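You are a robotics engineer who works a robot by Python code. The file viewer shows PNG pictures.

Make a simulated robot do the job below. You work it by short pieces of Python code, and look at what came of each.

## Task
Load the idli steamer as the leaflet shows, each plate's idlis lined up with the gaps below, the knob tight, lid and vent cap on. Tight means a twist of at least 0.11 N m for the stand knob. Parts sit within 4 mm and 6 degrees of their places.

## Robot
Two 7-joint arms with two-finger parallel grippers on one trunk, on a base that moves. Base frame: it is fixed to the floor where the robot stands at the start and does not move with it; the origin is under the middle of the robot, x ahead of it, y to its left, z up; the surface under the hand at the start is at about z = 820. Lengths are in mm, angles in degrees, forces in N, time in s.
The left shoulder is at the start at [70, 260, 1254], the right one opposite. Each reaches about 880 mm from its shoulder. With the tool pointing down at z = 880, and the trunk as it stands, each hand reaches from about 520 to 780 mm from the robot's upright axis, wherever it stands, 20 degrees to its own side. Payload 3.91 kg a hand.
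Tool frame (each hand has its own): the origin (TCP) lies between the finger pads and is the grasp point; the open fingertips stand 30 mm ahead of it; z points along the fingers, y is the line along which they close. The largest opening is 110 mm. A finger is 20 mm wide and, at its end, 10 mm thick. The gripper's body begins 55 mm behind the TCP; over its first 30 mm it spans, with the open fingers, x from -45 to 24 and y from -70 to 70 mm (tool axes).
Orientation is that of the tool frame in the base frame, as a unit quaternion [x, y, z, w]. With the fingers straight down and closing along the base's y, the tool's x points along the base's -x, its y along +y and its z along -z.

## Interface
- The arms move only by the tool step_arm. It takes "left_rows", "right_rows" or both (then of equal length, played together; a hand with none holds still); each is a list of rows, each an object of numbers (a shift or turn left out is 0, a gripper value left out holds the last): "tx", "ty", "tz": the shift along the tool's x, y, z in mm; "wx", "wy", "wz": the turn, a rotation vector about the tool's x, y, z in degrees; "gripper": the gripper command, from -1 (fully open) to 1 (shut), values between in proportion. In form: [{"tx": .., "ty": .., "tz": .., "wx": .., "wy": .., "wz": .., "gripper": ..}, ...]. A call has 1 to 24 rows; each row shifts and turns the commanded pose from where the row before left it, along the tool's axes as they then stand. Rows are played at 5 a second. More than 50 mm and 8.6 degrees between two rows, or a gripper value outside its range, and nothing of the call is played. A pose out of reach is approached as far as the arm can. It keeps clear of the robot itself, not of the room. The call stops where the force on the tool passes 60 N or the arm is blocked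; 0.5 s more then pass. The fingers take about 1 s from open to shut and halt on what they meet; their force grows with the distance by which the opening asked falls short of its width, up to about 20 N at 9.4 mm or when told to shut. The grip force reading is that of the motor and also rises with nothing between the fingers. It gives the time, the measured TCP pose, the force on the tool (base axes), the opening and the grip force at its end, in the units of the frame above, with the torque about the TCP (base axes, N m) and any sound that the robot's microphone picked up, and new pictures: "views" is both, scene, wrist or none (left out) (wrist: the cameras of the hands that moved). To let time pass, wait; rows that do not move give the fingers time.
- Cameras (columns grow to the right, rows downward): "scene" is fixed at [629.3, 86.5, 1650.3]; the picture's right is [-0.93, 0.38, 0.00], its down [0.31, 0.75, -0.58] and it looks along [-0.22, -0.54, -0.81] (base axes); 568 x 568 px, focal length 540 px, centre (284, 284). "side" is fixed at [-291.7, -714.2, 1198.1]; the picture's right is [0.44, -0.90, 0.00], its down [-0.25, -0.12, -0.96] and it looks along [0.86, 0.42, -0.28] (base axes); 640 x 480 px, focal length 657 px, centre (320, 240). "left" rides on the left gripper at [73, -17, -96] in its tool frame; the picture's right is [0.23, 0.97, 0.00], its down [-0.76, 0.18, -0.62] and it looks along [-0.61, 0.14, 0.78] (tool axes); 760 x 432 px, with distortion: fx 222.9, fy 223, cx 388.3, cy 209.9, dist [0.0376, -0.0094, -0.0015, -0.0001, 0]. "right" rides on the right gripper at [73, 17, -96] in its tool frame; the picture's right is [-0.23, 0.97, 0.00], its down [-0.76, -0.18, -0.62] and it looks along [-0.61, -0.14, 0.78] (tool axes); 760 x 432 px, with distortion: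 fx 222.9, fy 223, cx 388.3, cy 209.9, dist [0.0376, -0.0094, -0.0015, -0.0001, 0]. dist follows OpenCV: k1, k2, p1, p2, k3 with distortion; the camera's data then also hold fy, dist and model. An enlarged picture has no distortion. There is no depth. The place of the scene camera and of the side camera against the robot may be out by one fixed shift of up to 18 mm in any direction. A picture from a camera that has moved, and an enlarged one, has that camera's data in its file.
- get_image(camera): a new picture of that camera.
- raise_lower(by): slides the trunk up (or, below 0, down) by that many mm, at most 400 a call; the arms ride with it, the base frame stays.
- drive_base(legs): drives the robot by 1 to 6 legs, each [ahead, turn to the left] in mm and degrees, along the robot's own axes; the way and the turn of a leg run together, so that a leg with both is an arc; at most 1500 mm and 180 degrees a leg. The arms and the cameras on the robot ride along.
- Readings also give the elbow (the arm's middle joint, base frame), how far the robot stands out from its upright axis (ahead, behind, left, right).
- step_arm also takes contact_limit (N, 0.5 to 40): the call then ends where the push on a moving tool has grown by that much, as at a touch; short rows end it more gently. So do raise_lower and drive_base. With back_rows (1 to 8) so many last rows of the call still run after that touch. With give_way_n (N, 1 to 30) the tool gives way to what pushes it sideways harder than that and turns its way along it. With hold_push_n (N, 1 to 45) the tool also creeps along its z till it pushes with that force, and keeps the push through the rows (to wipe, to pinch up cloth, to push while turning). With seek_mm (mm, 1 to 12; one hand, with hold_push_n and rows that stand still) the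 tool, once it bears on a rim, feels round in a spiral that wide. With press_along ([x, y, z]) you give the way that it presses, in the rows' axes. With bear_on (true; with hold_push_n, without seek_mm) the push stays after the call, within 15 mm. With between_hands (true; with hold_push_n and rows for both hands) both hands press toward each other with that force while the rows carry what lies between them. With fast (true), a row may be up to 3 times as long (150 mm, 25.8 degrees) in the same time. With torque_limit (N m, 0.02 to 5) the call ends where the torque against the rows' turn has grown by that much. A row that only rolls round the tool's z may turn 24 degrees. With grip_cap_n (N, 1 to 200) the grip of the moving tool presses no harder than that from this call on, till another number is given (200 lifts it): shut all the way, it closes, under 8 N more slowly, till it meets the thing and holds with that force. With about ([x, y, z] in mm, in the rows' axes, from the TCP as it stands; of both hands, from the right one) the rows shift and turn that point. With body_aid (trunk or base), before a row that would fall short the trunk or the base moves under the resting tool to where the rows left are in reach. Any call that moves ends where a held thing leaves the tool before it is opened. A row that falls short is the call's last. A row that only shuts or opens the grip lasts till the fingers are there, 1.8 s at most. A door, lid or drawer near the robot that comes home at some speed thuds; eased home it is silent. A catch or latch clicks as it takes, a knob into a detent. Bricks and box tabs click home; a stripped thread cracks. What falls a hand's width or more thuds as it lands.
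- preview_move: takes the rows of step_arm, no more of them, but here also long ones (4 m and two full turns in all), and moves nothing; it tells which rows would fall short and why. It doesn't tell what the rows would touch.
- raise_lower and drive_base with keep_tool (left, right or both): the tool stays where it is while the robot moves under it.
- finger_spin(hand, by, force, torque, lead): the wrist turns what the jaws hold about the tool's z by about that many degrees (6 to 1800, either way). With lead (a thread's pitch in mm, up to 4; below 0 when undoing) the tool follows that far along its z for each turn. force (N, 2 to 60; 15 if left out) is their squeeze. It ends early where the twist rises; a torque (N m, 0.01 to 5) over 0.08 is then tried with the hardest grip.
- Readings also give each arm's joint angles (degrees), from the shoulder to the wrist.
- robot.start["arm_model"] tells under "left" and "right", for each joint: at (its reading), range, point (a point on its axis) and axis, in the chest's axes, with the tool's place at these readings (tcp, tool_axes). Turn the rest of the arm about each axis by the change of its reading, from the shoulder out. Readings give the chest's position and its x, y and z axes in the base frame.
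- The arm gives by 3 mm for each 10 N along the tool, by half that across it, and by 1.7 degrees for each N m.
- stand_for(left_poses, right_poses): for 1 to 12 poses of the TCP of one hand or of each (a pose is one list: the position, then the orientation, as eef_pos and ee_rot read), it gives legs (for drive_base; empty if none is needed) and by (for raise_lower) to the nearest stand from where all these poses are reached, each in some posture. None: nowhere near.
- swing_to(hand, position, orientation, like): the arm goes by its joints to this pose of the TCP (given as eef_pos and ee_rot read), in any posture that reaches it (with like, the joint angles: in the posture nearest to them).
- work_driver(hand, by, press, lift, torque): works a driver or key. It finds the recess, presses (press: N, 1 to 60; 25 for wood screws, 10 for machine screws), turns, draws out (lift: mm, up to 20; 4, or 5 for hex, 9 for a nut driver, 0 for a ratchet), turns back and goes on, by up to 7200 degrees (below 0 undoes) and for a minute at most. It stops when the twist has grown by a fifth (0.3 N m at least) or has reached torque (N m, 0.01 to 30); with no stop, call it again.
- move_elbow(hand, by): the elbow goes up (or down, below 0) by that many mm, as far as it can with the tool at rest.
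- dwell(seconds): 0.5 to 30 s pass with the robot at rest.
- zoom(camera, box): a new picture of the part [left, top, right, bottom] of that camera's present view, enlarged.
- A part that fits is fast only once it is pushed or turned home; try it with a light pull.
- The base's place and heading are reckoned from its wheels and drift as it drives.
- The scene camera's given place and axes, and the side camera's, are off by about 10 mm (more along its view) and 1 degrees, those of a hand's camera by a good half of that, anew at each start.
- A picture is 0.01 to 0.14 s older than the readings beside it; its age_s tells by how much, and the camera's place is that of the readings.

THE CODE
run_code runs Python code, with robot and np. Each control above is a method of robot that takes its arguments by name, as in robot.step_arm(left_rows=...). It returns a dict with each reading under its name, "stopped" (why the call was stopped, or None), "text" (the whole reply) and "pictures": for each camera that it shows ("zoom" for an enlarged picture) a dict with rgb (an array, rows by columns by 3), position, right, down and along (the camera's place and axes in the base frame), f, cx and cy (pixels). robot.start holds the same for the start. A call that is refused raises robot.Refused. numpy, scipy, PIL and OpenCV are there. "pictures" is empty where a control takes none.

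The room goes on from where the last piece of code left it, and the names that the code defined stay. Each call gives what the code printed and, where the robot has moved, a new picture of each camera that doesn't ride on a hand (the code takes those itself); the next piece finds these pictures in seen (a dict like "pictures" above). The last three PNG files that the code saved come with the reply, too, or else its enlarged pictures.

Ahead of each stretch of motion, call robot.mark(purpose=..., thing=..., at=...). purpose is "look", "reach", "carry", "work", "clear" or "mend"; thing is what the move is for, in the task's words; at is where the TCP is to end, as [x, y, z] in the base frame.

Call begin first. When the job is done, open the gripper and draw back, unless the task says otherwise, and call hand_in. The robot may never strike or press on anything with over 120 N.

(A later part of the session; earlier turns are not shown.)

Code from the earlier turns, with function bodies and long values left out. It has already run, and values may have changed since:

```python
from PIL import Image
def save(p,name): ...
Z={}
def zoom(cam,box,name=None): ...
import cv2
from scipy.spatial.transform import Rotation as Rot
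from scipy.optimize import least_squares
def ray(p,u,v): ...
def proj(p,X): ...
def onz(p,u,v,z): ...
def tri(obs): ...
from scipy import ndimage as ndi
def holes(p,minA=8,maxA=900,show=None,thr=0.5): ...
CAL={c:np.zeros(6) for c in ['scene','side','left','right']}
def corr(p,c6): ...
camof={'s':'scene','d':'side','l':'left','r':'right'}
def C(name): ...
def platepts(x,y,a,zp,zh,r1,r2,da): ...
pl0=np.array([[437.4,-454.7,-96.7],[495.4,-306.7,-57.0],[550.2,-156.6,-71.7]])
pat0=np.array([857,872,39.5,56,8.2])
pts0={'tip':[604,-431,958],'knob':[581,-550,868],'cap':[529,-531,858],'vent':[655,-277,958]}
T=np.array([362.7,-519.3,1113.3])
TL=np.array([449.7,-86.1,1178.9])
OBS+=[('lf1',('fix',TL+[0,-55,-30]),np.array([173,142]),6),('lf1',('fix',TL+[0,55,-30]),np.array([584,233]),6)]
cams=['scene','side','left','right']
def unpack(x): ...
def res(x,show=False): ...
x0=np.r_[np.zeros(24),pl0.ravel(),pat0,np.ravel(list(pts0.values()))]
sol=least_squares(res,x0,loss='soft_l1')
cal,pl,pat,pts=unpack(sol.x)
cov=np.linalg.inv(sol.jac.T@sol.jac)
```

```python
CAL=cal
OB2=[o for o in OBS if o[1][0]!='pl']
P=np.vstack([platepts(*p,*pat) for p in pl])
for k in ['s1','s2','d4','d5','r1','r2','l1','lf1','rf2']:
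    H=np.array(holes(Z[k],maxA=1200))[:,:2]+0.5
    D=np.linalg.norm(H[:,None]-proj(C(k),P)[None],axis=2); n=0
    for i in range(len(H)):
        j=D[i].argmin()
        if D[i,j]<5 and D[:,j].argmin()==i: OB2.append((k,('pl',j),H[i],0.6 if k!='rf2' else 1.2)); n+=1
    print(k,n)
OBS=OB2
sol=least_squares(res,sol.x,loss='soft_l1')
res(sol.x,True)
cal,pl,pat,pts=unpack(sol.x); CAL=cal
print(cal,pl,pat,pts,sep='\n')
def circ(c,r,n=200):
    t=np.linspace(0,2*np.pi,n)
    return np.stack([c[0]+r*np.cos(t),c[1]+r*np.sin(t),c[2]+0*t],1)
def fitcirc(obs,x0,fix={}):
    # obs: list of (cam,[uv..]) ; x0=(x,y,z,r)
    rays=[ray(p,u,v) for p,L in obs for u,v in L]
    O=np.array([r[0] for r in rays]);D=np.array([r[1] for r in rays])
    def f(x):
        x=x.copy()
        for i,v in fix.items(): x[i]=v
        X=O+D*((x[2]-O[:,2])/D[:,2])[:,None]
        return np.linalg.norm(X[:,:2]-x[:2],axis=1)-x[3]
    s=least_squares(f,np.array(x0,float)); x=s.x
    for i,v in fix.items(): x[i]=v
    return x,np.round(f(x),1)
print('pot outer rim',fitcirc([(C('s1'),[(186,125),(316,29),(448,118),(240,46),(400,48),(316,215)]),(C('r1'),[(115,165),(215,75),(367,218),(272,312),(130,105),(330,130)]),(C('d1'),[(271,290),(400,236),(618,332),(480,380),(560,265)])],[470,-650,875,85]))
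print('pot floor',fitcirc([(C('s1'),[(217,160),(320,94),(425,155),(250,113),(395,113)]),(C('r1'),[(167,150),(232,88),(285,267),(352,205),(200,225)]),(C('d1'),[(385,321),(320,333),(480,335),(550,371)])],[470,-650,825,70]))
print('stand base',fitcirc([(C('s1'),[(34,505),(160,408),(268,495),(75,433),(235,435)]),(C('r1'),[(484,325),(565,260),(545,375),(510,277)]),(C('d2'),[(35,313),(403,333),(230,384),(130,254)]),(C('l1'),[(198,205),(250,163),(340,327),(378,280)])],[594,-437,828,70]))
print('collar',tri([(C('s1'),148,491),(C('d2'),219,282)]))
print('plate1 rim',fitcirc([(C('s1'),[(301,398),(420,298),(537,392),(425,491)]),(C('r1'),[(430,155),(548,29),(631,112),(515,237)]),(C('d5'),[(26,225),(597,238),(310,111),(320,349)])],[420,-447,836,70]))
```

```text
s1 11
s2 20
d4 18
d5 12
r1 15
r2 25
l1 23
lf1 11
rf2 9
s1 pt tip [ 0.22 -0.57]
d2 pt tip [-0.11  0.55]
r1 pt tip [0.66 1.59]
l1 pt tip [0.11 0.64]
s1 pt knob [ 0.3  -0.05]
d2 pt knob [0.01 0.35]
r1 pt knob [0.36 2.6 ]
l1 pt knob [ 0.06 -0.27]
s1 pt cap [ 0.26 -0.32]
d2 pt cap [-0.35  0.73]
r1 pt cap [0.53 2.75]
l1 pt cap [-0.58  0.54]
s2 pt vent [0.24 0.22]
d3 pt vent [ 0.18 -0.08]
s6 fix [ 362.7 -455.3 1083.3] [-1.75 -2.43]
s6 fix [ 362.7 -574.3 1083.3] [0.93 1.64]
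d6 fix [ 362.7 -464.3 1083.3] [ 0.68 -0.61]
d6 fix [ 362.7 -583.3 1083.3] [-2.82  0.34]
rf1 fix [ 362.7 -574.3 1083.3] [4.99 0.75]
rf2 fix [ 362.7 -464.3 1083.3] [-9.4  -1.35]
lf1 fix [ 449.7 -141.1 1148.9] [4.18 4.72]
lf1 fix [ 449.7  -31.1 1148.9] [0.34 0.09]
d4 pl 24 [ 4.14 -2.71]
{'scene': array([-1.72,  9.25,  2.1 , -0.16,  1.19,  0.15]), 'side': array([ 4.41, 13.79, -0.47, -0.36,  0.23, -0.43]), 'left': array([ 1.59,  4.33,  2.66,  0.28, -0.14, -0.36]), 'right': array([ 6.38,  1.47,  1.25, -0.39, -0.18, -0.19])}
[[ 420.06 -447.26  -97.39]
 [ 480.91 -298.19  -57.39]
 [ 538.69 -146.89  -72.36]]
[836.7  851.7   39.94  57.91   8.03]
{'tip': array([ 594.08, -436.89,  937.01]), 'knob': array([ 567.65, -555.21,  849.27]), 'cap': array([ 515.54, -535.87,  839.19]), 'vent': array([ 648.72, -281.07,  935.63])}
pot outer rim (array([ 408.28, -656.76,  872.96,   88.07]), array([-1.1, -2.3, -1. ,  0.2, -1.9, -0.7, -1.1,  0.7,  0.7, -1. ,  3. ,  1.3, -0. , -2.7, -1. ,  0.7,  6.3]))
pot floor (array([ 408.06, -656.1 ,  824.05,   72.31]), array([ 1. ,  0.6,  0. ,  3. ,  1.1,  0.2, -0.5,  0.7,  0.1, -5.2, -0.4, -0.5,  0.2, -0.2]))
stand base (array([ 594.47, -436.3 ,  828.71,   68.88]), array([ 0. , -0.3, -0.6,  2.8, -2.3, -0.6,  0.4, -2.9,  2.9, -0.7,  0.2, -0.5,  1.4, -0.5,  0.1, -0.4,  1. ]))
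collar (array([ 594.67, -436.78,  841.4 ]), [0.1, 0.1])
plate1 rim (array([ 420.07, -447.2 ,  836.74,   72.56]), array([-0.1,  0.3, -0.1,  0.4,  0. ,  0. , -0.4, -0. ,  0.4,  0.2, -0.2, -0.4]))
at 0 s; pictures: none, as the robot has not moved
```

```python
def overlay(p,curves,name=None,scale=1):
    im=np.ascontiguousarray(p['rgb'].copy())
    if scale!=1: im=cv2.resize(im,None,fx=scale,fy=scale,interpolation=cv2.INTER_CUBIC)
    cols=[(0,255,255),(255,255,0),(255,0,255),(0,255,0),(80,140,255),(255,255,255)]
    for i,c in enumerate(curves):
        uv=proj(p,c)*scale-0.5
        for u,v in uv:
            if 0<=u<im.shape[1]-1 and 0<=v<im.shape[0]-1: im[int(round(v)),int(round(u))]=cols[i%6]
    if name: Image.fromarray(im).save(name)
    return im
def edgepts(p,c,r,w=4,n=120,arc=None,minG=4):
    im=ndi.gaussian_filter(p['rgb'].astype(float),(0.7,0.7,0))
    t=np.linspace(0,2*np.pi,n,endpoint=False) if arc is None else np.radians(np.linspace(arc[0],arc[1],n))
    X=lambda t:np.stack([c[0]+r*np.cos(t),c[1]+r*np.sin(t),c[2]+0*t],1)
    uv=proj(p,X(t)); tg=proj(p,X(t+1e-3))-uv; tg/=np.linalg.norm(tg,axis=1)[:,None]; nm=np.stack([tg[:,1],-tg[:,0]],1)
    s=np.arange(-w,w+.01,.25); out=[]
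    for a,b in zip(uv,nm):
        Q=a+s[:,None]*b-0.5
        if Q.min()<1 or Q[:,0].max()>im.shape[1]-2 or Q[:,1].max()>im.shape[0]-2: continue
        v=np.stack([ndi.map_coordinates(im[...,k],[Q[:,1],Q[:,0]],order=1) for k in range(3)],1)
        g=np.linalg.norm(np.gradient(v,axis=0),axis=1)*4; g=ndi.gaussian_filter1d(g,1.5)
        j=g.argmax()
        if g[j]>minG and 1<j<len(s)-2: out.append(Q[j]+0.5)
    return out
def refine(ps,x,ws=(6,4,2.5),fix={},arcs=None):
    x=np.array(x,float)
    for w in ws:
        rays=[ray(p,u,v) for i,p in enumerate(ps) for u,v in edgepts(p,x[:3],x[3],w,arc=None if arcs is None else arcs[i])]
        O=np.array([r[0] for r in rays]);D=np.array([r[1] for r in rays])
        def f(y):
            y=y.copy()
            for i,v in fix.items(): y[i]=v
            X=O+D*((y[2]-O[:,2])/D[:,2])[:,None]
            return np.linalg.norm(X[:,:2]-y[:2],axis=1)-y[3]
        x=least_squares(f,x,loss='cauchy',f_scale=0.4).x
        for i,v in fix.items(): x[i]=v
    return x,len(O),float(np.median(np.abs(f(x))))
zoom('scene',[185,145,290,250],'s3'); zoom('side',[455,295,635,430],'d7')
pot=refine([C('s3'),C('r1'),C('d7'),C('rf1')],[408.2,-656.7,873,88]); print(pot)
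potf=refine([C('s3'),C('r1'),C('d7'),C('rf1')],[408.2,-656.7,824,72.3]); print(potf)
sb=refine([C('s1'),C('r1'),C('d2'),C('l1')],[594.5,-436.5,828.7,69]); print(sb)
x,y=pot[0][:2]
cur=[circ(pot[0],pot[0][3]),circ(potf[0],potf[0][3]),circ([x,y,pot[0][2]],pot[0][3]-3),circ([x,y,pot[0][2]-8],pot[0][3]-3),circ([x,y,pot[0][2]-8],pot[0][3]-6),circ([x,y,820],75)]
overlay(C('s3'),cur,'a.png',2);overlay(C('d7'),cur,'b.png',2);
```

```text
(array([ 408.63, -656.84,  872.54,   87.39]), 408, 0.11180854082254399)
(array([ 408.64, -656.93,  823.51,   72.48]), 285, 0.11948878369730664)
(array([ 594.49, -436.9 ,  828.25,   68.69]), 409, 0.22600703044805925)
at 0 s; pictures: d7.png, a.png, b.png
```

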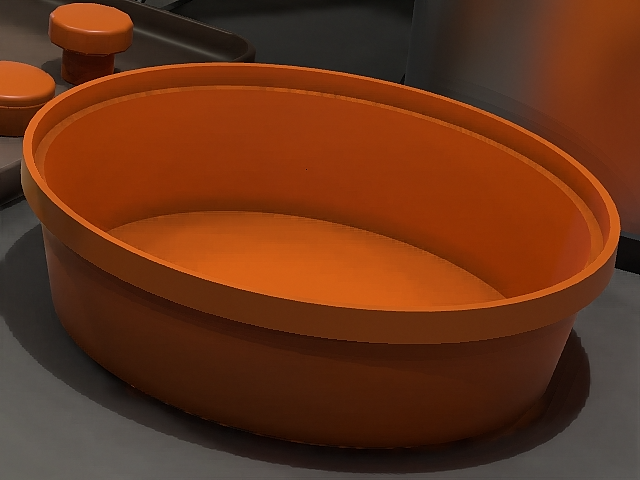

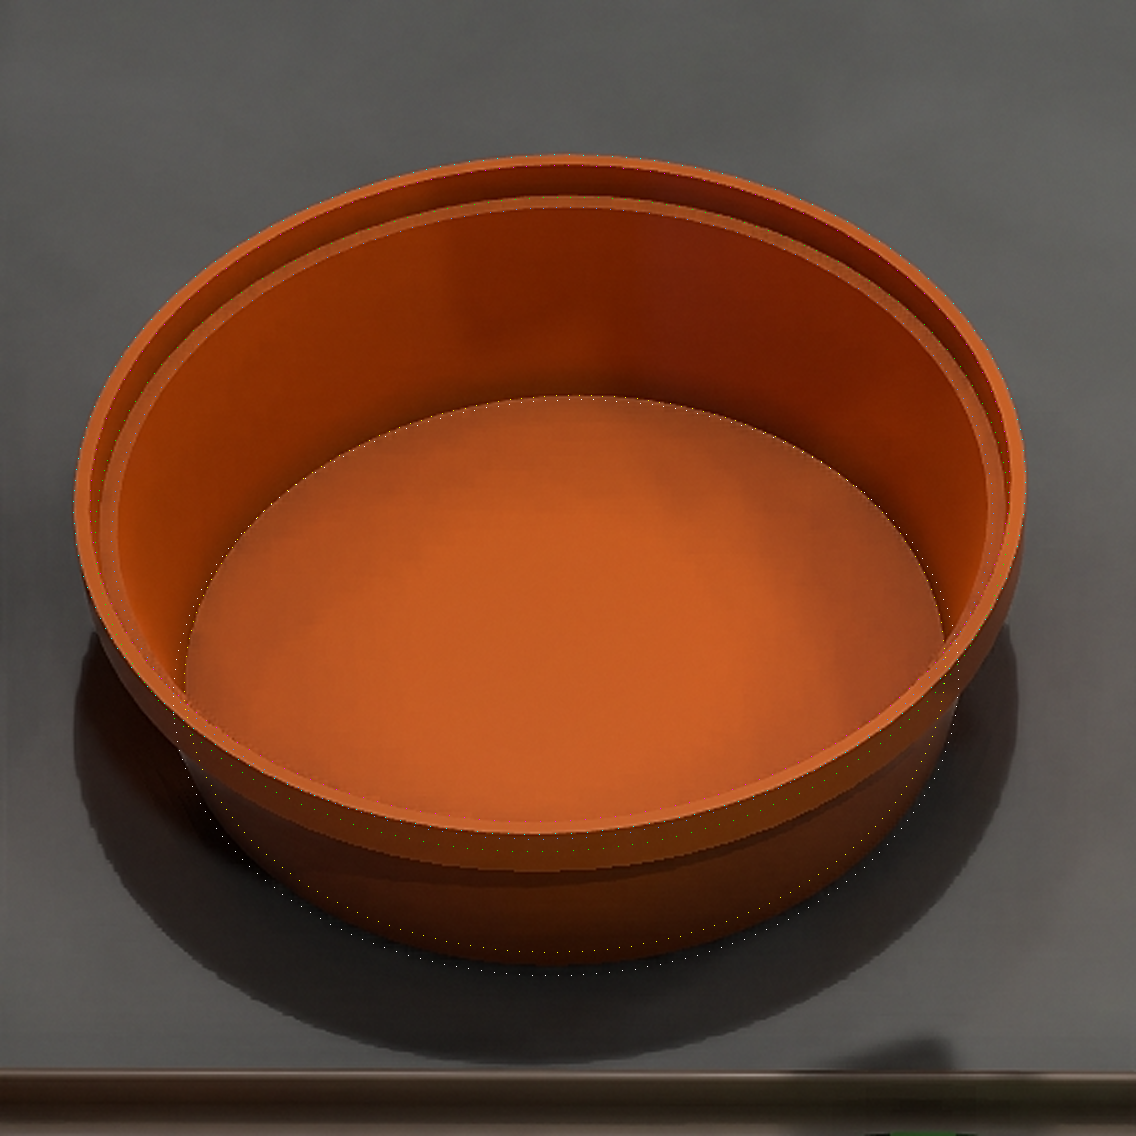

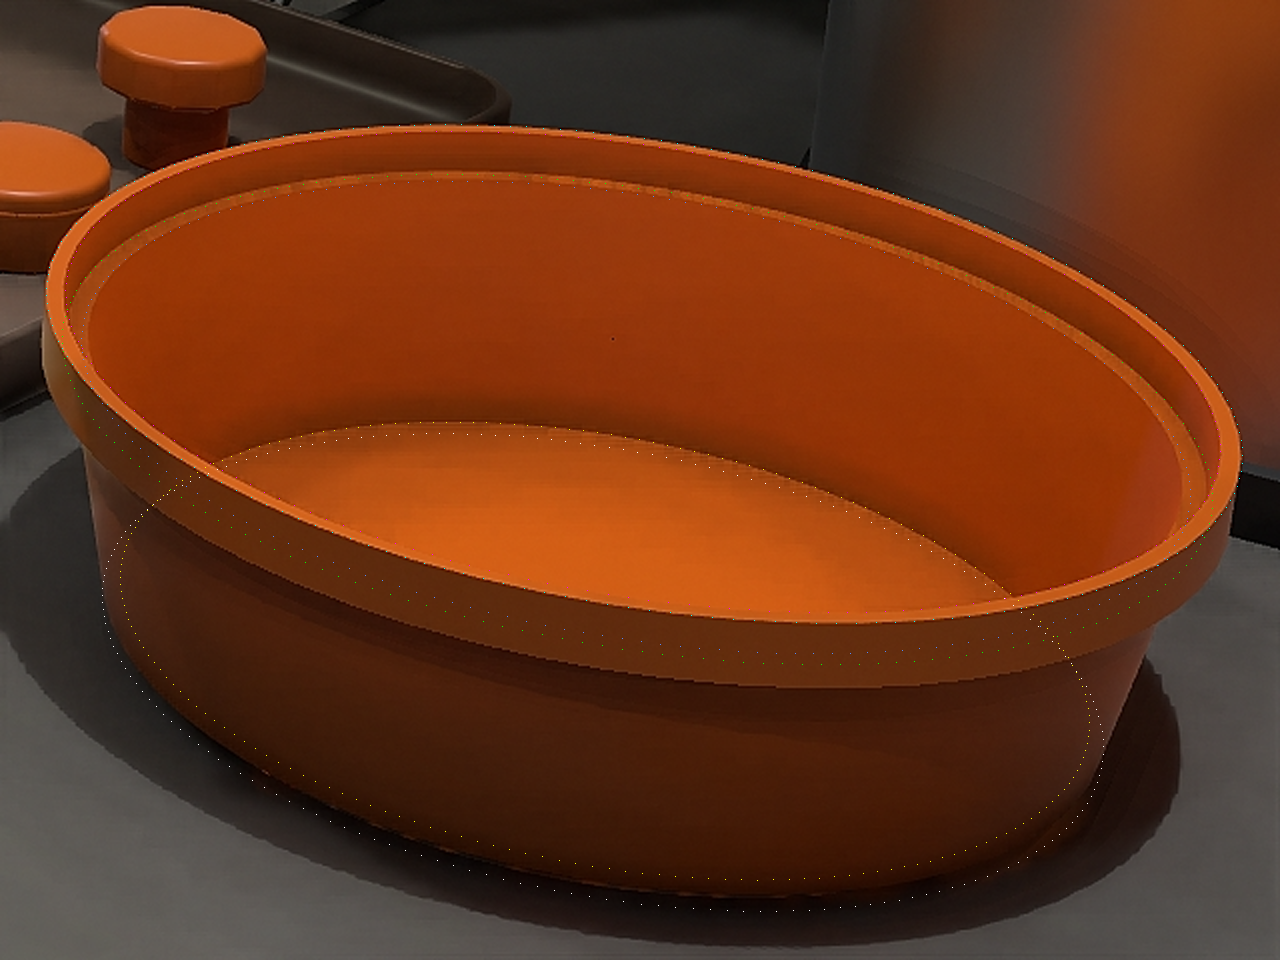

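```python
def prof(p,c,uvs):
    # radial offset and height of silhouette points, on the vertical plane through c facing the camera
    n=np.array(c[:2])-p['position'][:2]; n=np.r_[n/np.linalg.norm(n),0]; t=np.cross(n,[0,0,1])
    out=[]
    for u,v in uvs:
        o,d=ray(p,u,v); X=o+d*((np.r_[c[:2],0]-o)@n)/(d@n)
        out.append((round(float((X-np.r_[c[:2],0])@t),1),round(float(X[2]),1)))
    return out
zoom('side',[435,288,505,340],'d8'); zoom('side',[372,215,442,268],'d9'); zoom('scene',[160,240,225,285],'s4')
print('rod',prof(C('d2'),[594.4,-436.9],[(221,35),(241,37),(220,65),(241,67),(215,72),(243,74),(206,280),(234,281),(187,282),(251,285),(187,297),(251,300),(35,313),(35,322),(403,333),(402,343)]))
print('knob',prof(C('d2'),[567.65,-555.2],[(476,340),(570,345),(475,360),(569,366),(490,380),(548,385),(489,405)]))
print('cap',prof(C('d2'),[515.5,-535.9],[(373,410),(482,415),(372,422),(371,450)]))
print('hub',prof(C('d5'),[420.06,-447.26],[(266,166),(359,168),(264,220),(356,222),(289,166),(335,167),(26,225),(26,233)]))
print('lid',prof(C('d3'),[648.7,-281.07],[(266,76),(342,79),(266,125),(342,126),(286,74),(322,75),(111,125),(78,160),(67,205),(64,385),(538,205),(537,405)]))
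```

```text
rod [(-3.7, 937.0), (3.6, 936.6), (-3.5, 925.6), (4.1, 925.2), (-5.2, 922.9), (4.9, 922.6), (-5.0, 841.9), (5.4, 842.2), (-12.0, 840.7), (11.8, 841.0), (-11.8, 834.7), (12.0, 835.0), (-68.7, 824.8), (-68.6, 821.1), (68.6, 825.4), (68.5, 821.4)]
knob [(-15.4, 847.3), (16.1, 849.0), (-15.2, 839.9), (16.4, 841.2), (-9.6, 833.0), (10.0, 833.4), (-9.3, 823.6)]
cap [(-17.5, 837.3), (18.0, 839.2), (-17.6, 832.9), (-17.3, 822.8)]
hub [(-11.8, 851.3), (11.9, 851.8), (-11.9, 836.2), (11.6, 836.8), (-5.9, 851.5), (5.8, 851.8), (-73.3, 832.0), (-73.3, 829.7)]
lid [(-12.9, 934.8), (12.8, 934.0), (-12.8, 917.6), (13.1, 917.6), (-6.1, 935.5), (6.1, 935.3), (-65.6, 917.0), (-76.9, 904.6), (-80.8, 888.5), (-82.6, 823.2), (80.6, 890.4), (82.6, 817.9)]
at 0 s; pictures: d8.png, d9.png, s4.png
```

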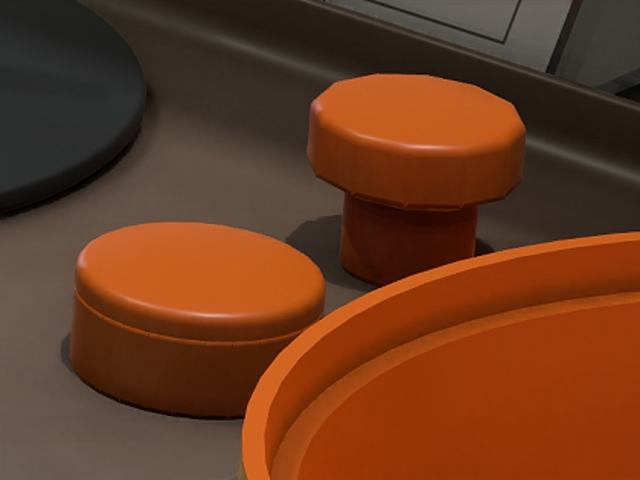

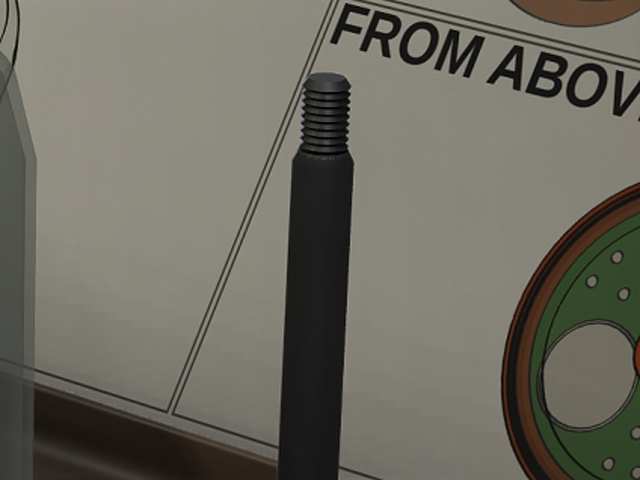

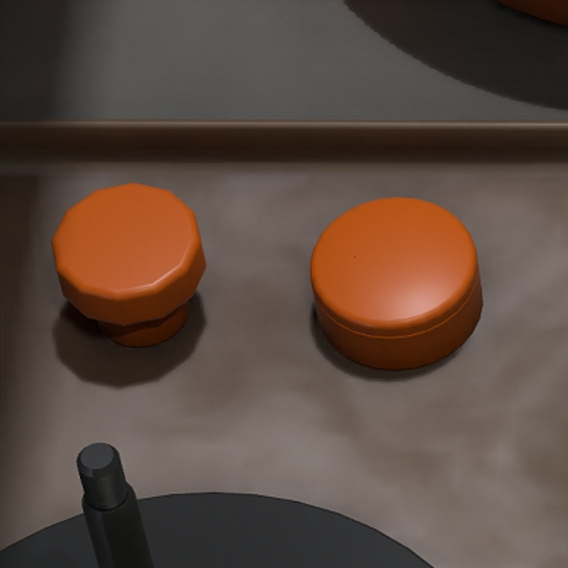

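```python
x,y,a=pl[0]
for k in range(3):
    b=np.radians(a+60+120*k)
    c=[x+41*np.cos(b),y+41*np.sin(b),837.5,27.5]
    r=refine([C('s1'),C('r1'),C('d5')],c,ws=(5,3,2)); print(r,np.hypot(r[0][0]-x,r[0][1]-y),np.degrees(np.arctan2(r[0][1]-y,r[0][0]-x)))
b=np.radians(a+300); ci=np.array([x+41*np.cos(b),y+41*np.sin(b)]); print(ci)
def idli(ci,h,R=27.5,z0=837.0): return [circ([ci[0],ci[1],z0+h*np.sqrt(1-(r/R)**2)],r,120) for r in [R,25,22,18,14,8]]
zoom('side',[335,325,400,365],'d10')
overlay(C('d10'),idli(ci,9),'a.png',2)
S0=corr(robot.start['pictures']['scene'],CAL['scene']); D0=corr(robot.start['pictures']['side'],CAL['side'])
print('filter base',fitcirc([(C('s1'),[(0,243),(60,232),(110,205),(150,160),(160,120)])],[600,-750,821,100],fix={2:821}))
print('filter knob',onz(S0,100,68,1150),onz(S0,100,68,1200))
for z in [1300,1400,1450]: print(z,onz(S0,33,213,z),onz(S0,105,0,z),onz(S0,0,213,z))
print('counter',onz(S0,333,530,821),onz(S0,313,139,821),onz(S0,0,530,821))
print('leaflet',tri([(S0,135,276),(D0,495,297)]),tri([(S0,92,514),(D0,290,240)]))
print('filter top', prof(D0,[600,-760],[(592,135),(578,232),(572,310)]))
```

```text
(array([ 453.3 , -472.83,  837.04,   26.78]), 309, 0.16226622360008136) 41.92997880167096 -37.572496774354704
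(array([ 425.48, -405.62,  837.  ,   26.78]), 289, 0.16298056050534981) 41.987346574254104 82.58285277605437
(array([ 381.32, -463.43,  836.99,   26.75]), 311, 0.14318346502291135) 41.98244896489099 -157.34008345524063
[ 382.21 -463.02]
filter base (array([ 597.36, -773.9 ,  821.  ,  103.65]), array([-0.2,  0.6, -0.3, -0.2,  0.1]))
filter knob [ 594.75 -712.99 1150.  ] [ 598.65 -631.42 1200.  ]
1300 [ 702.65 -279.52 1300.  ] [ 571.23 -607.96 1300.  ] [ 728.38 -289.94 1300.  ]
1400 [ 682.43 -171.36 1400.  ] [ 589.3 -404.1 1400. ] [ 700.67 -178.74 1400.  ]
1450 [ 672.32 -117.28 1450.  ] [ 598.34 -302.18 1450.  ] [ 686.81 -123.14 1450.  ]
counter [496.42 -22.19 821.  ] [ 173.85 -793.12  821.  ] [ 926.99 -202.25  821.  ]
leaflet (array([ 646.77, -560.36,  826.12]), [0.9, 0.9]) (array([ 791.79, -155.25,  829.32]), [18.2, 18.2])
filter top [(-90.6, 1079.6), (-92.9, 952.2), (-88.2, 842.6)]
at 0 s; pictures: d10.png, a.png
```

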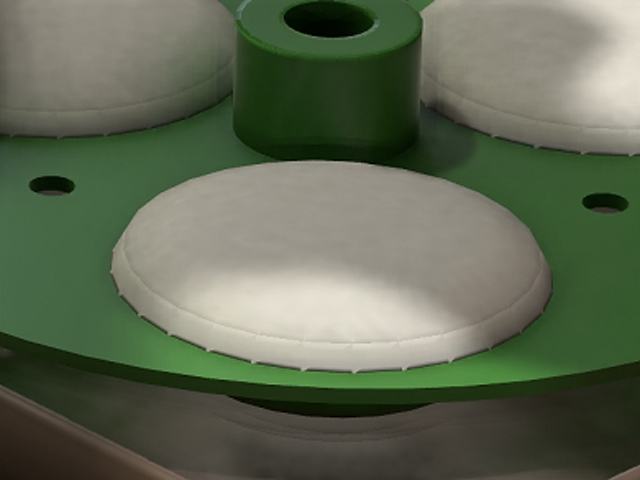

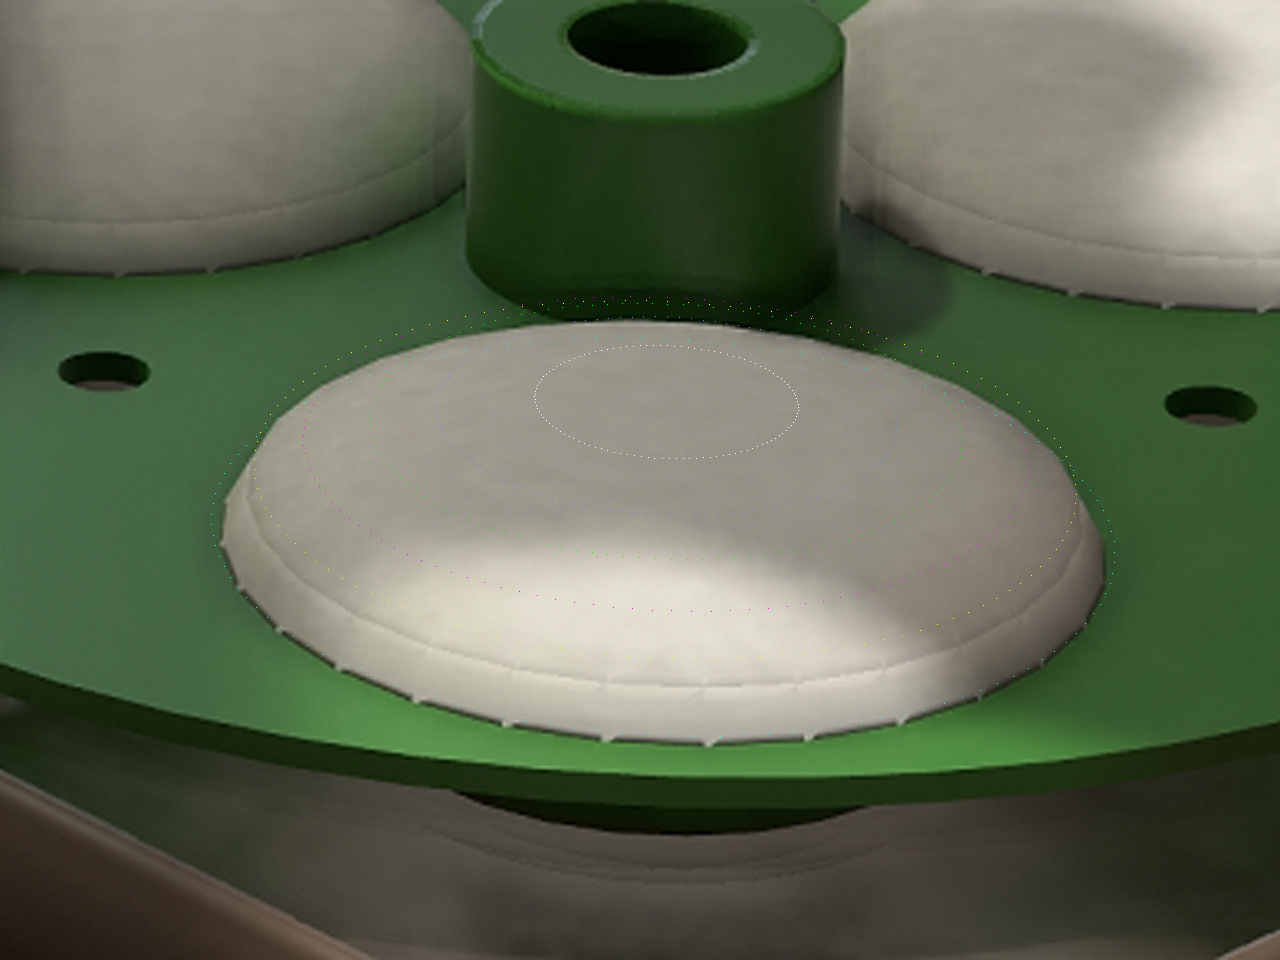

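```python
from scipy.spatial.transform import Slerp
ST={'r':robot.start}
def Rd(psi): return Rot.from_euler('z',psi,degrees=True)*Rot.from_quat([0,1,0,0])
def cur(hand='right'):
    r=ST['r']; return np.array(r[hand+'_eef_pos'],float),Rot.from_quat(r[hand+'_ee_rot'])
def gval(gap): return float(np.clip(1-2*gap/110,-1,1))
def mkrows(p0,R0,poses,gs=None):
    rows=[]
    for i,(p,R) in enumerate(poses):
        t=R0.inv().apply(np.array(p)-p0); w=(R0.inv()*R).as_rotvec(degrees=True)
        row=dict(tx=float(t[0]),ty=float(t[1]),tz=float(t[2]),wx=float(w[0]),wy=float(w[1]),wz=float(w[2]))
        if gs is not None and gs[i] is not None: row['gripper']=float(gs[i])
        rows.append(row); p0,R0=np.array(p,float),R
    return rows
def plan(wps,R1,p0=None,R0=None,v=38,acc=12,blend=40,rot=(0.0,0.85),gap=None,gap0=None,gspan=(0.1,0.8),hand='right',wmax=7.5):
    if p0 is None: p0,R0=cur(hand)
    W=[np.array(p0,float)]+[np.array(w,float) for w in wps]
    P=[W[0]]
    for i in range(1,len(W)-1):
        a,b,c=W[i-1],W[i],W[i+1]; la,lc=np.linalg.norm(a-b),np.linalg.norm(c-b)
        da=min(blend,la*(0.5 if i>1 else 0.7)); dc=min(blend,lc*(0.5 if i<len(W)-2 else 0.7))
        A=b+(a-b)/la*da; Cc=b+(c-b)/lc*dc
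        for t in np.linspace(0,1,15): P.append((1-t)**2*A+2*t*(1-t)*b+t*t*Cc)
    P.append(W[-1]); P=np.array(P)
    s=np.r_[0,np.cumsum(np.linalg.norm(np.diff(P,axis=0),axis=1)+1e-9)]; L=s[-1]
    ang=np.degrees((R0.inv()*R1).magnitude())
    sl=Slerp([0,1],Rot.concatenate([R0,R1]))
    for n in range(1,60):
        st=np.array([min(v,acc*(i+0.7),acc*(n-i-0.4)) for i in range(n)])
        if st.sum()<L: continue
        f=np.cumsum(st)/st.sum()
        fr=np.clip((f-rot[0])/(rot[1]-rot[0]),0,1)
        if ang*np.diff(np.r_[0,fr]).max()<=wmax: break
    poses=[(np.array([np.interp(x*L,s,P[:,k]) for k in range(3)]),sl(min(1,y))) for x,y in zip(f,fr)]
    gs=None
    if gap is not None:
        g0=ST['r'][hand+'_finger_gap'] if gap0 is None else gap0
        gs=[gval(g0+(gap-g0)*np.clip((x-gspan[0])/(gspan[1]-gspan[0]),0,1)) for x in f]
    return mkrows(p0,R0,poses,gs)
def rep(r,hand='right'):
    ST['r']=r
    p,R=cur(hand); e=(R*Rd(0).inv()).as_euler('xyz',degrees=True)
    print('t',r['clock'],'pos',p,'rpy',e,'gap',r[hand+'_finger_gap'],'grip',r[hand+'_grip_force'],'F',r[hand+'_wrist_force'],'T',r[hand+'_ft_torque'],'stop',r['stopped'])
    print('   q',r[hand+'_joint angles'],'elbow',r[hand+'_elbow'],'chest',r['chest position'],[ (k,r[k]) for k in r if 'sound' in k or 'mean' in k])
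    return r
def step(rows,hand='right',**kw):
    return rep(robot.step_arm(**{hand+'_rows':rows},**kw),hand)
PSI=-7.4
p0,R0=cur()
keys=[([594.4,-436.9,922],PSI),([408.6,-656.9,985],PSI),([408.6,-656.9,922],PSI),([420,-447.3,875],PSI),([408.6,-656.9,1000],PSI),([480.9,-298.2,875],-27.4),([538.7,-146.9,875],17.6),([538.7,-146.9,920],17.6),([567.6,-555.2,865],PSI),([648.7,-281,950],PSI),([408.6,-656.9,1095],PSI)]
rows=mkrows(p0,R0,[(p,Rd(a)) for p,a in keys])
print(robot.preview_move(right_rows=rows)['text'])
```

```text
right hand would fall short: row 1, 6, 7, 8, 9, 10, 11 (row 1: joint 1, 2 at its end (1 is at the shoulder); short by 29.0 mm and 1.0 degrees; another posture of the arm reaches the last pose; with body_aid the robot looks for a place from which the rows are in reach)
at 0 s; pictures: scene, side
```

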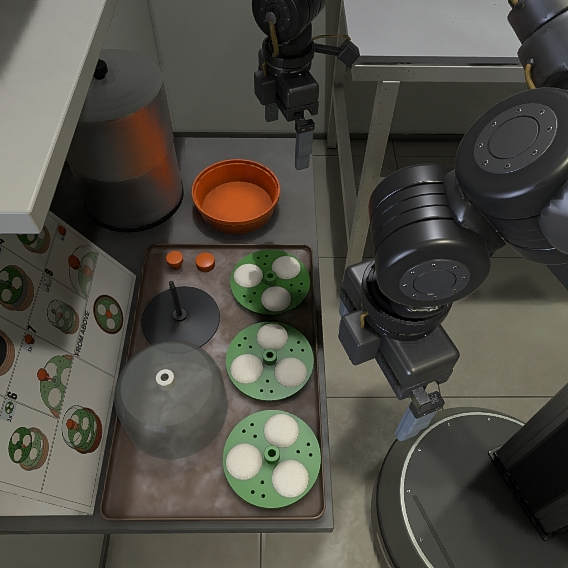

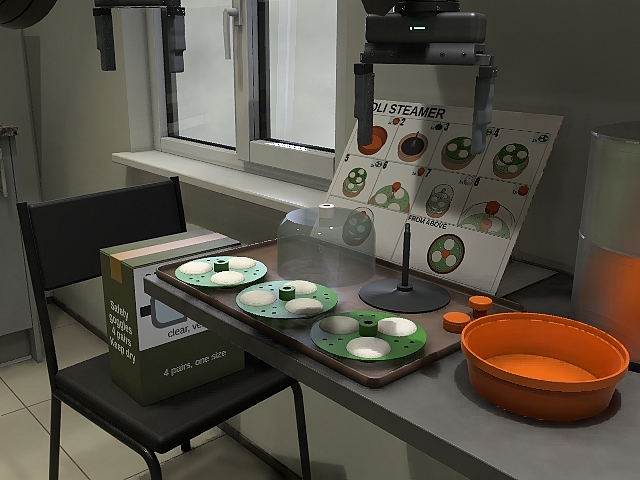

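```python
AM=robot.start['arm_model']
def fk(q,hand='right',chest=np.array([-0.8,-0.6,1253.3])):
    m=AM[hand]; R=np.eye(3); t=np.zeros(3); pts=[]
    for i in range(7):
        p=np.array(m['point'][i]); a=np.array(m['axis'][i]); a=a/np.linalg.norm(a)
        pts.append(R@p+t+chest)
        Ri=Rot.from_rotvec(a*np.radians(q[i]-m['at'][i])).as_matrix()
        t=t+R@(p-Ri@p); R=R@Ri
    return R@np.array(m['tcp'])+t+chest,R@np.array(m['tool_axes']).T,np.array(pts)
def ik(p,R,q0,hand='right',chest=np.array([-0.8,-0.6,1253.3]),fixq=None,w=0.02):
    rg=np.array(AM[hand]['range']); Rm=R.as_matrix()
    def f(q):
        x,Rr,_=fk(q,hand,chest)
        e=np.r_[x-p,5*Rot.from_matrix(Rr@Rm.T).as_rotvec(degrees=True),w*(q-q0)]
        if fixq: e=np.r_[e,5*(q[fixq[0]]-fixq[1])]
        return e
    s=least_squares(f,np.clip(q0,rg[:,0]+.1,rg[:,1]-.1),bounds=(rg[:,0],rg[:,1]),max_nfev=60)
    return s.x,np.linalg.norm(f(s.x)[:6])
qs=np.array(robot.start['right_joint angles'])
for p,a in [keys[i] for i in (0,2,3,6,9,10)]:
    print(p,a)
    for j3 in [-60,-30,0,30,60,90,120]:
        q0=np.array([j3*0.7,80,j3,90,-50,20,100.])
        q,e=ik(np.array(p),Rd(a),q0,fixq=(2,j3))
        if e<1: print('   ',np.round(q),np.round(fk(q)[2][3]))
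```

```text
[594.4, -436.9, 922] -7.4
[408.6, -656.9, 922] -7.4
    [-51. 120.   0.  86. -36.  22. 119.] [ 236. -588. 1348.]
    [-61. 108.  30.  82. -59.  13. 106.] [ 200. -614. 1296.]
    [101.  25. 120.  82.  56.  15. 168.] [ 396. -447. 1303.]
[420, -447.3, 875] -7.4
[538.7, -146.9, 875] 17.6
[648.7, -281, 950] -7.4
[408.6, -656.9, 1095] -7.4
    [-29. 141. -30.  92. -18.  41. 130.] [ 232. -509. 1490.]
    [-25. 122.   0.  86. -63.  31. 109.] [ 182. -580. 1425.]
    [132.  24. 120.  90.  40.  38. 157.] [ 329. -436. 1467.]
at 0 s; pictures: none, as the robot has not moved
```

```python
def pv(rows,hand='right'):
    t=robot.preview_move(**{hand+'_rows':rows})['text']; print(t); return t
pv(plan([[594.4,-436.9,985],[594.4,-436.9,922]],Rd(PSI)))
for p,a in keys: 
    print(p,end=' '); pv(mkrows(p0,R0,[(p,Rd(a))]))
r=robot.stand_for(right_poses=[list(map(float,p))+list(Rd(a).as_quat()) for p,a in keys]); print(r['text'])
```

```text
right hand would fall short: row 10, 11 (row 10: joint 1, 2 at its end (1 is at the shoulder); short by 16.0 mm and 0.0 degrees; another posture of the arm reaches the last pose; with body_aid the robot looks for a place from which the rows are in reach)
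[594.4, -436.9, 922] right hand would fall short: row 1 (row 1: joint 1, 2 at its end (1 is at the shoulder); short by 29.0 mm and 1.0 degrees; another posture of the arm reaches the last pose; with body_aid the robot looks for a place from which the rows are in reach)
[408.6, -656.9, 985] every row is in reach
[408.6, -656.9, 922] every row is in reach
[420, -447.3, 875] every row is in reach
[408.6, -656.9, 1000] every row is in reach
[480.9, -298.2, 875] right hand would fall short: row 1 (row 1: joint 1, 7 at its end (1 is at the shoulder); short by 104.0 mm and 9.0 degrees; another posture of the arm reaches the last pose; with body_aid the robot looks for a place from which the rows are in reach)
[538.7, -146.9, 875] right hand would fall short: row 1 (row 1: joint 1, 2 at its end (1 is at the shoulder); short by 173.0 mm and 6.0 degrees; another posture of the arm reaches the last pose; with body_aid the robot looks for a place from which the rows are in reach)
[538.7, -146.9, 920] right hand would fall short: row 1 (row 1: joint 1, 2 at its end (1 is at the shoulder); short by 149.0 mm and 5.0 degrees; another posture of the arm reaches the last pose; with body_aid the robot looks for a place from which the rows are in reach)
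[567.6, -555.2, 865] right hand would fall short: row 1 (row 1: joint 1 at its end (1 is at the shoulder); short by 58.0 mm and 1.0 degrees; another posture of the arm reaches the last pose; with body_aid the robot looks for a place from which the rows are in reach)
[648.7, -281, 950] right hand would fall short: row 1 (row 1: joint 1, 2 at its end (1 is at the shoulder); short by 110.0 mm and 2.0 degrees; another posture of the arm reaches the last pose; with body_aid the robot looks for a place from which the rows are in reach)
[408.6, -656.9, 1095] every row is in reach
legs: [[0.0, 15.0]]
by: -100.0
at 0 s; pictures: scene, side
```

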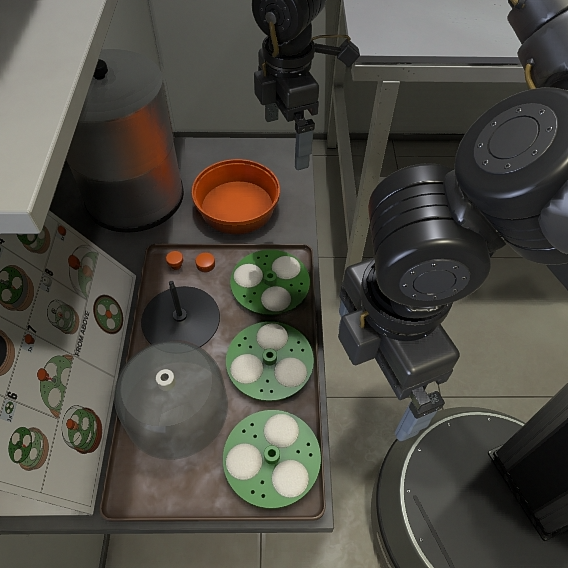

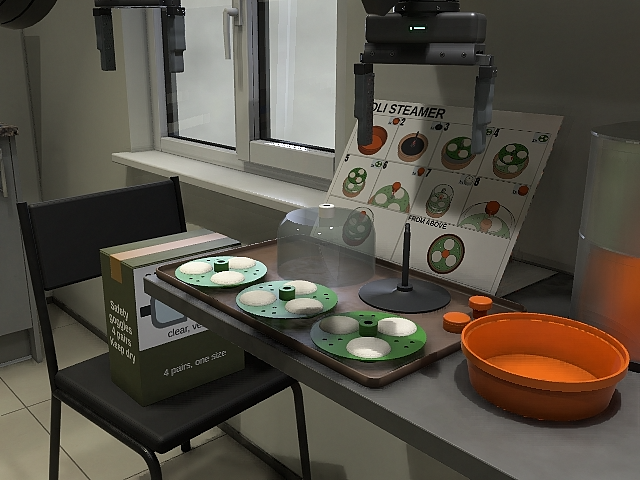

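```python
POT=np.array([408.6,-656.9])
def job(psp):
    pot=lambda z:([POT[0],POT[1],z],psp)
    A=[([594.4,-436.9,980],psp),([594.4,-436.9,922],psp),pot(990),pot(922),pot(990),([420,-447.3,920],-7.4),([420,-447.3,875],-7.4),pot(1005),pot(892),pot(990),([480.9,-298.2,920],-27.4),([480.9,-298.2,875],-27.4),pot(1005),pot(920),pot(990),([538.7,-146.9,920],17.6),([538.7,-146.9,875],17.6),([538.7,-146.9,920],17.6),pot(1005)]
    B=[pot(990),([567.6,-555.2,900],psp),([567.6,-555.2,865],psp),pot(1000),pot(960),pot(1000),([648.7,-281,1000],psp),([648.7,-281,950],psp),([500,-480,1050],psp),pot(1095),pot(990),pot(1030),([515.5,-535.9,950],psp),([515.5,-535.9,857],psp),pot(1040)]
    return A,B
def equiv(K,th,dz):
    Rz=Rot.from_euler('z',-th,degrees=True)
    return [(Rz.apply(np.array(p,float))-[0,0,dz],Rd(a-th)) for p,a in K]
import itertools
for th,dz in itertools.product([15,25,35],[-50,-100,-150,-200]):
    out=[]
    for K in job(-7.4):
        t=robot.preview_move(right_rows=mkrows(p0,R0,equiv(K,th,dz)))['text']
        out.append(t.split('\n')[0][:150])
    print(th,dz,out)
```

```text
15 -50 ['right hand would fall short: row 11, 12, 13, 17 (row 11: joint 7 at its end (1 is at the shoulder); short by 89.0 mm and 4.0 degrees; another posture ', 'every row is in reach']
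15 -100 ['right hand would fall short: row 11, 12, 13 (row 11: joint 7 at its end (1 is at the shoulder); short by 92.0 mm and 4.0 degrees; another posture of t', 'every row is in reach']
15 -150 ['right hand would fall short: row 11, 12, 13 (row 11: joint 7 at its end (1 is at the shoulder); short by 92.0 mm and 4.0 degrees; another posture of t', 'every row is in reach']
15 -200 ['right hand would fall short: row 11, 12, 13 (row 11: joint 7 at its end (1 is at the shoulder); short by 88.0 mm and 4.0 degrees; another posture of t', 'every row is in reach']
25 -50 ['right hand would fall short: row 11, 12, 13 (row 11: joint 7 at its end (1 is at the shoulder); short by 77.0 mm and 4.0 degrees; another posture of t', 'every row is in reach']
25 -100 ['right hand would fall short: row 11, 12, 13 (row 11: joint 7 at its end (1 is at the shoulder); short by 82.0 mm and 4.0 degrees; another posture of t', 'every row is in reach']
25 -150 ['right hand would fall short: row 11, 12, 13 (row 11: joint 5, 7 at its end (1 is at the shoulder); short by 83.0 mm and 4.0 degrees; another posture o', 'every row is in reach']
25 -200 ['right hand would fall short: row 11, 12, 13 (row 11: joint 7 at its end (1 is at the shoulder); short by 79.0 mm and 4.0 degrees; another posture of t', 'every row is in reach']
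35 -50 ['right hand would fall short: row 11, 12 (row 11: joint 7 at its end (1 is at the shoulder); short by 52.0 mm and 2.0 degrees; another posture of the a', 'every row is in reach']
35 -100 ['right hand would fall short: row 11, 12 (row 11: joint 7 at its end (1 is at the shoulder); short by 55.0 mm and 2.0 degrees; another posture of the a', 'every row is in reach']
35 -150 ['right hand would fall short: row 11, 12 (row 11: joint 2, 7 at its end (1 is at the shoulder); short by 48.0 mm and 3.0 degrees; another posture of th', 'every row is in reach']
35 -200 ['right hand would fall short: row 11, 12, 13 (row 11: joint 7 at its end (1 is at the shoulder); short by 57.0 mm and 3.0 degrees; another posture of t', 'every row is in reach']
at 0 s; pictures: scene, side
```

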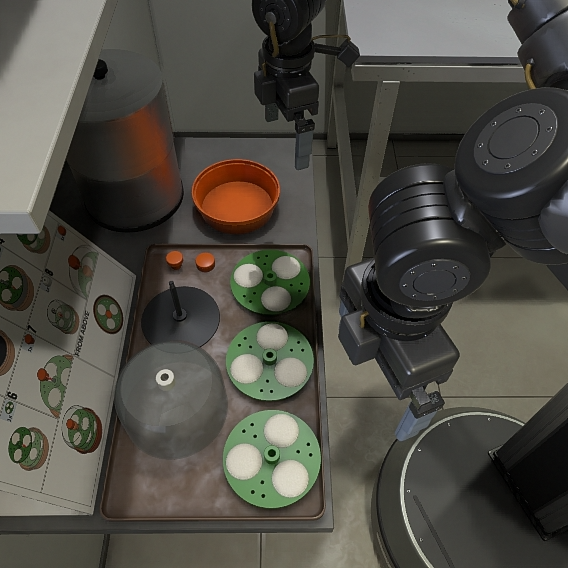

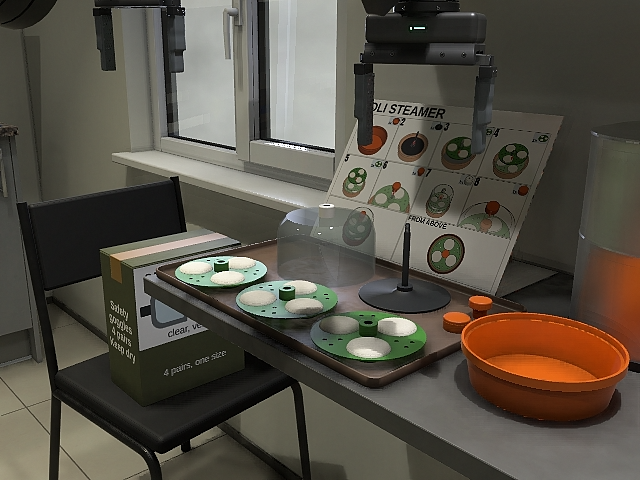

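```python
def job(psp):
    pot=lambda z:([POT[0],POT[1],z],psp)
    A=[([594.4,-436.9,980],psp),([594.4,-436.9,922],psp),pot(990),pot(922),pot(990),([420,-447.3,920],52.6),([420,-447.3,875],52.6),pot(1005),pot(892),pot(990),([480.9,-298.2,920],32.6),([480.9,-298.2,875],32.6),pot(1005),pot(920),pot(990),([538.7,-146.9,920],77.6),([538.7,-146.9,875],77.6),([538.7,-146.9,920],77.6),pot(1005)]
    B=[pot(990),([567.6,-555.2,900],psp),([567.6,-555.2,865],psp),pot(1000),pot(960),pot(1000),([648.7,-281,1000],psp),([648.7,-281,950],psp),([500,-480,1050],psp),pot(1095),pot(990),pot(1030),([515.5,-535.9,950],psp),([515.5,-535.9,857],psp),pot(1040)]
    return A,B
for th,dz in itertools.product([10,15,20,25,30],[0,-50,-100,-150]):
    out=[]
    for K in job(15):
        t=robot.preview_move(right_rows=mkrows(p0,R0,equiv(K,th,dz)))['text']
        out.append(t.split('\n')[0][:110])
    print(th,dz,out)
rg=np.array(AM['right']['range'])
for th,dz in [(20,-100),(25,-100),(25,-150),(30,-100)]:
    print(th,dz)
    K=[([594.4,-436.9,922],15),([*POT,892],15),([*POT,1095],15),([420,-447.3,875],52.6),([480.9,-298.2,875],32.6),([538.7,-146.9,875],17.6),([648.7,-281,950],15),([567.6,-555.2,865],15)]
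    for (p,R),k in zip(equiv(K,th,dz),K):
        best=None
        for j3 in range(-60,61,15):
            q,e=ik(p,R,np.array([-40,120,j3,100,-50,20,100.]),fixq=(2,j3),w=0.002)
            m=min((q-rg[:,0])[:6].min(),(rg[:,1]-q)[:6].min())
            if e<1 and (best is None or m>best[0]): best=(m,q)
        print('  ',k,None if best is None else (round(best[0]),np.round(best[1])))
```

```text
10 0 ['right hand would fall short: row 16, 17, 18, 19 (row 16: joint 1, 2 at its end (1 is at the shoulder); short b', 'right hand would fall short: row 3, 8 (row 3: joint 1 at its end (1 is at the shoulder); short by 21.0 mm and ']
10 -50 ['right hand would fall short: row 16, 17, 18 (row 16: joint 1, 2 at its end (1 is at the shoulder); short by 45', 'every row is in reach']
10 -100 ['right hand would fall short: row 16, 17, 18 (row 16: joint 1, 2 at its end (1 is at the shoulder); short by 21', 'every row is in reach']
10 -150 ['right hand would fall short: row 16, 17, 18 (row 16: joint 1, 2 at its end (1 is at the shoulder); short by 5.', 'every row is in reach']
15 0 ['right hand would fall short: row 16, 17, 18 (row 16: joint 1, 2 at its end (1 is at the shoulder); short by 38', 'every row is in reach']
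15 -50 ['right hand would fall short: row 17 (row 17: joint 1, 2 at its end (1 is at the shoulder); short by 41.0 mm an', 'every row is in reach']
15 -100 ['every row is in reach', 'every row is in reach']
15 -150 ['every row is in reach', 'every row is in reach']
20 0 ['right hand would fall short: row 17 (row 17: joint 1, 2 at its end (1 is at the shoulder); short by 41.0 mm an', 'every row is in reach']
20 -50 ['every row is in reach', 'every row is in reach']
20 -100 ['every row is in reach', 'every row is in reach']
20 -150 ['every row is in reach', 'every row is in reach']
25 0 ['every row is in reach', 'every row is in reach']
25 -50 ['every row is in reach', 'every row is in reach']
25 -100 ['every row is in reach', 'every row is in reach']
25 -150 ['every row is in reach', 'every row is in reach']
30 0 ['every row is in reach', 'every row is in reach']
30 -50 ['every row is in reach', 'every row is in reach']
30 -100 ['every row is in reach', 'every row is in reach']
30 -150 ['every row is in reach', 'every row is in reach']
20 -100
   ([594.4, -436.9, 922], 15) (26, array([-31., 121.,   0.,  97., -52.,  22., 118.]))
   ([np.float64(408.6), np.float64(-656.9), 892], 15) None
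   ([np.float64(408.6), np.float64(-656.9), 1095], 15) (8, array([ 10., 139., -60.,  90., -45.,  48.,  84.]))
   ([420, -447.3, 875], 52.6) (15, array([-21., 132., -45., 128., -14.,   2.,  86.]))
   ([480.9, -298.2, 875], 32.6) (13, array([-48., 113.,  30., 131., -65.,  -1., 133.]))
   ([538.7, -146.9, 875], 17.6) (2, array([-64., 139.,  45., 119., -57.,   5., 164.]))
   ([648.7, -281, 950], 15) (15, array([-50., 132.,  30.,  94., -60.,  24., 134.]))
   ([567.6, -555.2, 865], 15) (34, array([-29., 113., -15.,  84., -46.,  24., 102.]))
25 -100
   ([594.4, -436.9, 922], 15) (30, array([-17., 117., -15.,  99., -53.,  21., 117.]))
   ([np.float64(408.6), np.float64(-656.9), 892], 15) None
   ([np.float64(408.6), np.float64(-656.9), 1095], 15) (12, array([ 27., 135., -60.,  84., -70.,  41.,  69.]))
   ([420, -447.3, 875], 52.6) (15, array([ 15., 120., -60., 129., -40.,   0.,  81.]))
   ([480.9, -298.2, 875], 32.6) (10, array([-32., 132., -15., 134., -28.,  -3., 132.]))
   ([538.7, -146.9, 875], 17.6) (10, array([-55., 137.,  30., 124., -48.,   3., 166.]))
   ([648.7, -281, 950], 15) (18, array([-40., 129.,  15.,  99., -54.,  24., 136.]))
   ([567.6, -555.2, 865], 15) (23, array([-31., 124., -45.,  89.,  -9.,  29., 119.]))
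25 -150
   ([594.4, -436.9, 922], 15) (26, array([-11., 121., -15.,  99., -58.,  25., 116.]))
   ([np.float64(408.6), np.float64(-656.9), 892], 15) None
   ([np.float64(408.6), np.float64(-656.9), 1095], 15) (7, array([ 19., 140., -60.,  80., -67.,  51.,  66.]))
   ([420, -447.3, 875], 52.6) (9, array([ -7., 138., -60., 131., -13.,   8.,  83.]))
   ([480.9, -298.2, 875], 32.6) (8, array([-20., 133., -15., 136., -35.,   4., 133.]))
   ([538.7, -146.9, 875], 17.6) (11, array([-55., 131.,  45., 125., -64.,   9., 166.]))
   ([648.7, -281, 950], 15) (16, array([-34., 131.,  15.,  98., -59.,  29., 135.]))
   ([567.6, -555.2, 865], 15) (22, array([-18., 125., -45.,  90., -23.,  33., 112.]))
30 -100
   ([594.4, -436.9, 922], 15) (13, array([-22., 134., -45., 104., -13.,  26., 129.]))
   ([np.float64(408.6), np.float64(-656.9), 892], 15) None
   ([np.float64(408.6), np.float64(-656.9), 1095], 15) None
   ([420, -447.3, 875], 52.6) None
   ([480.9, -298.2, 875], 32.6) (8, array([-27., 133., -30., 136., -20.,  -5., 128.]))
   ([538.7, -146.9, 875], 17.6) (13, array([-53., 128.,  30., 128., -54.,   1., 166.]))
   ([648.7, -281, 950], 15) (20, array([-29., 127.,   0., 104., -49.,  24., 138.]))
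   ([567.6, -555.2, 865], 15) (23, array([-29., 124., -60.,  90.,   4.,  29., 123.]))
at 0 s; pictures: scene, side
```

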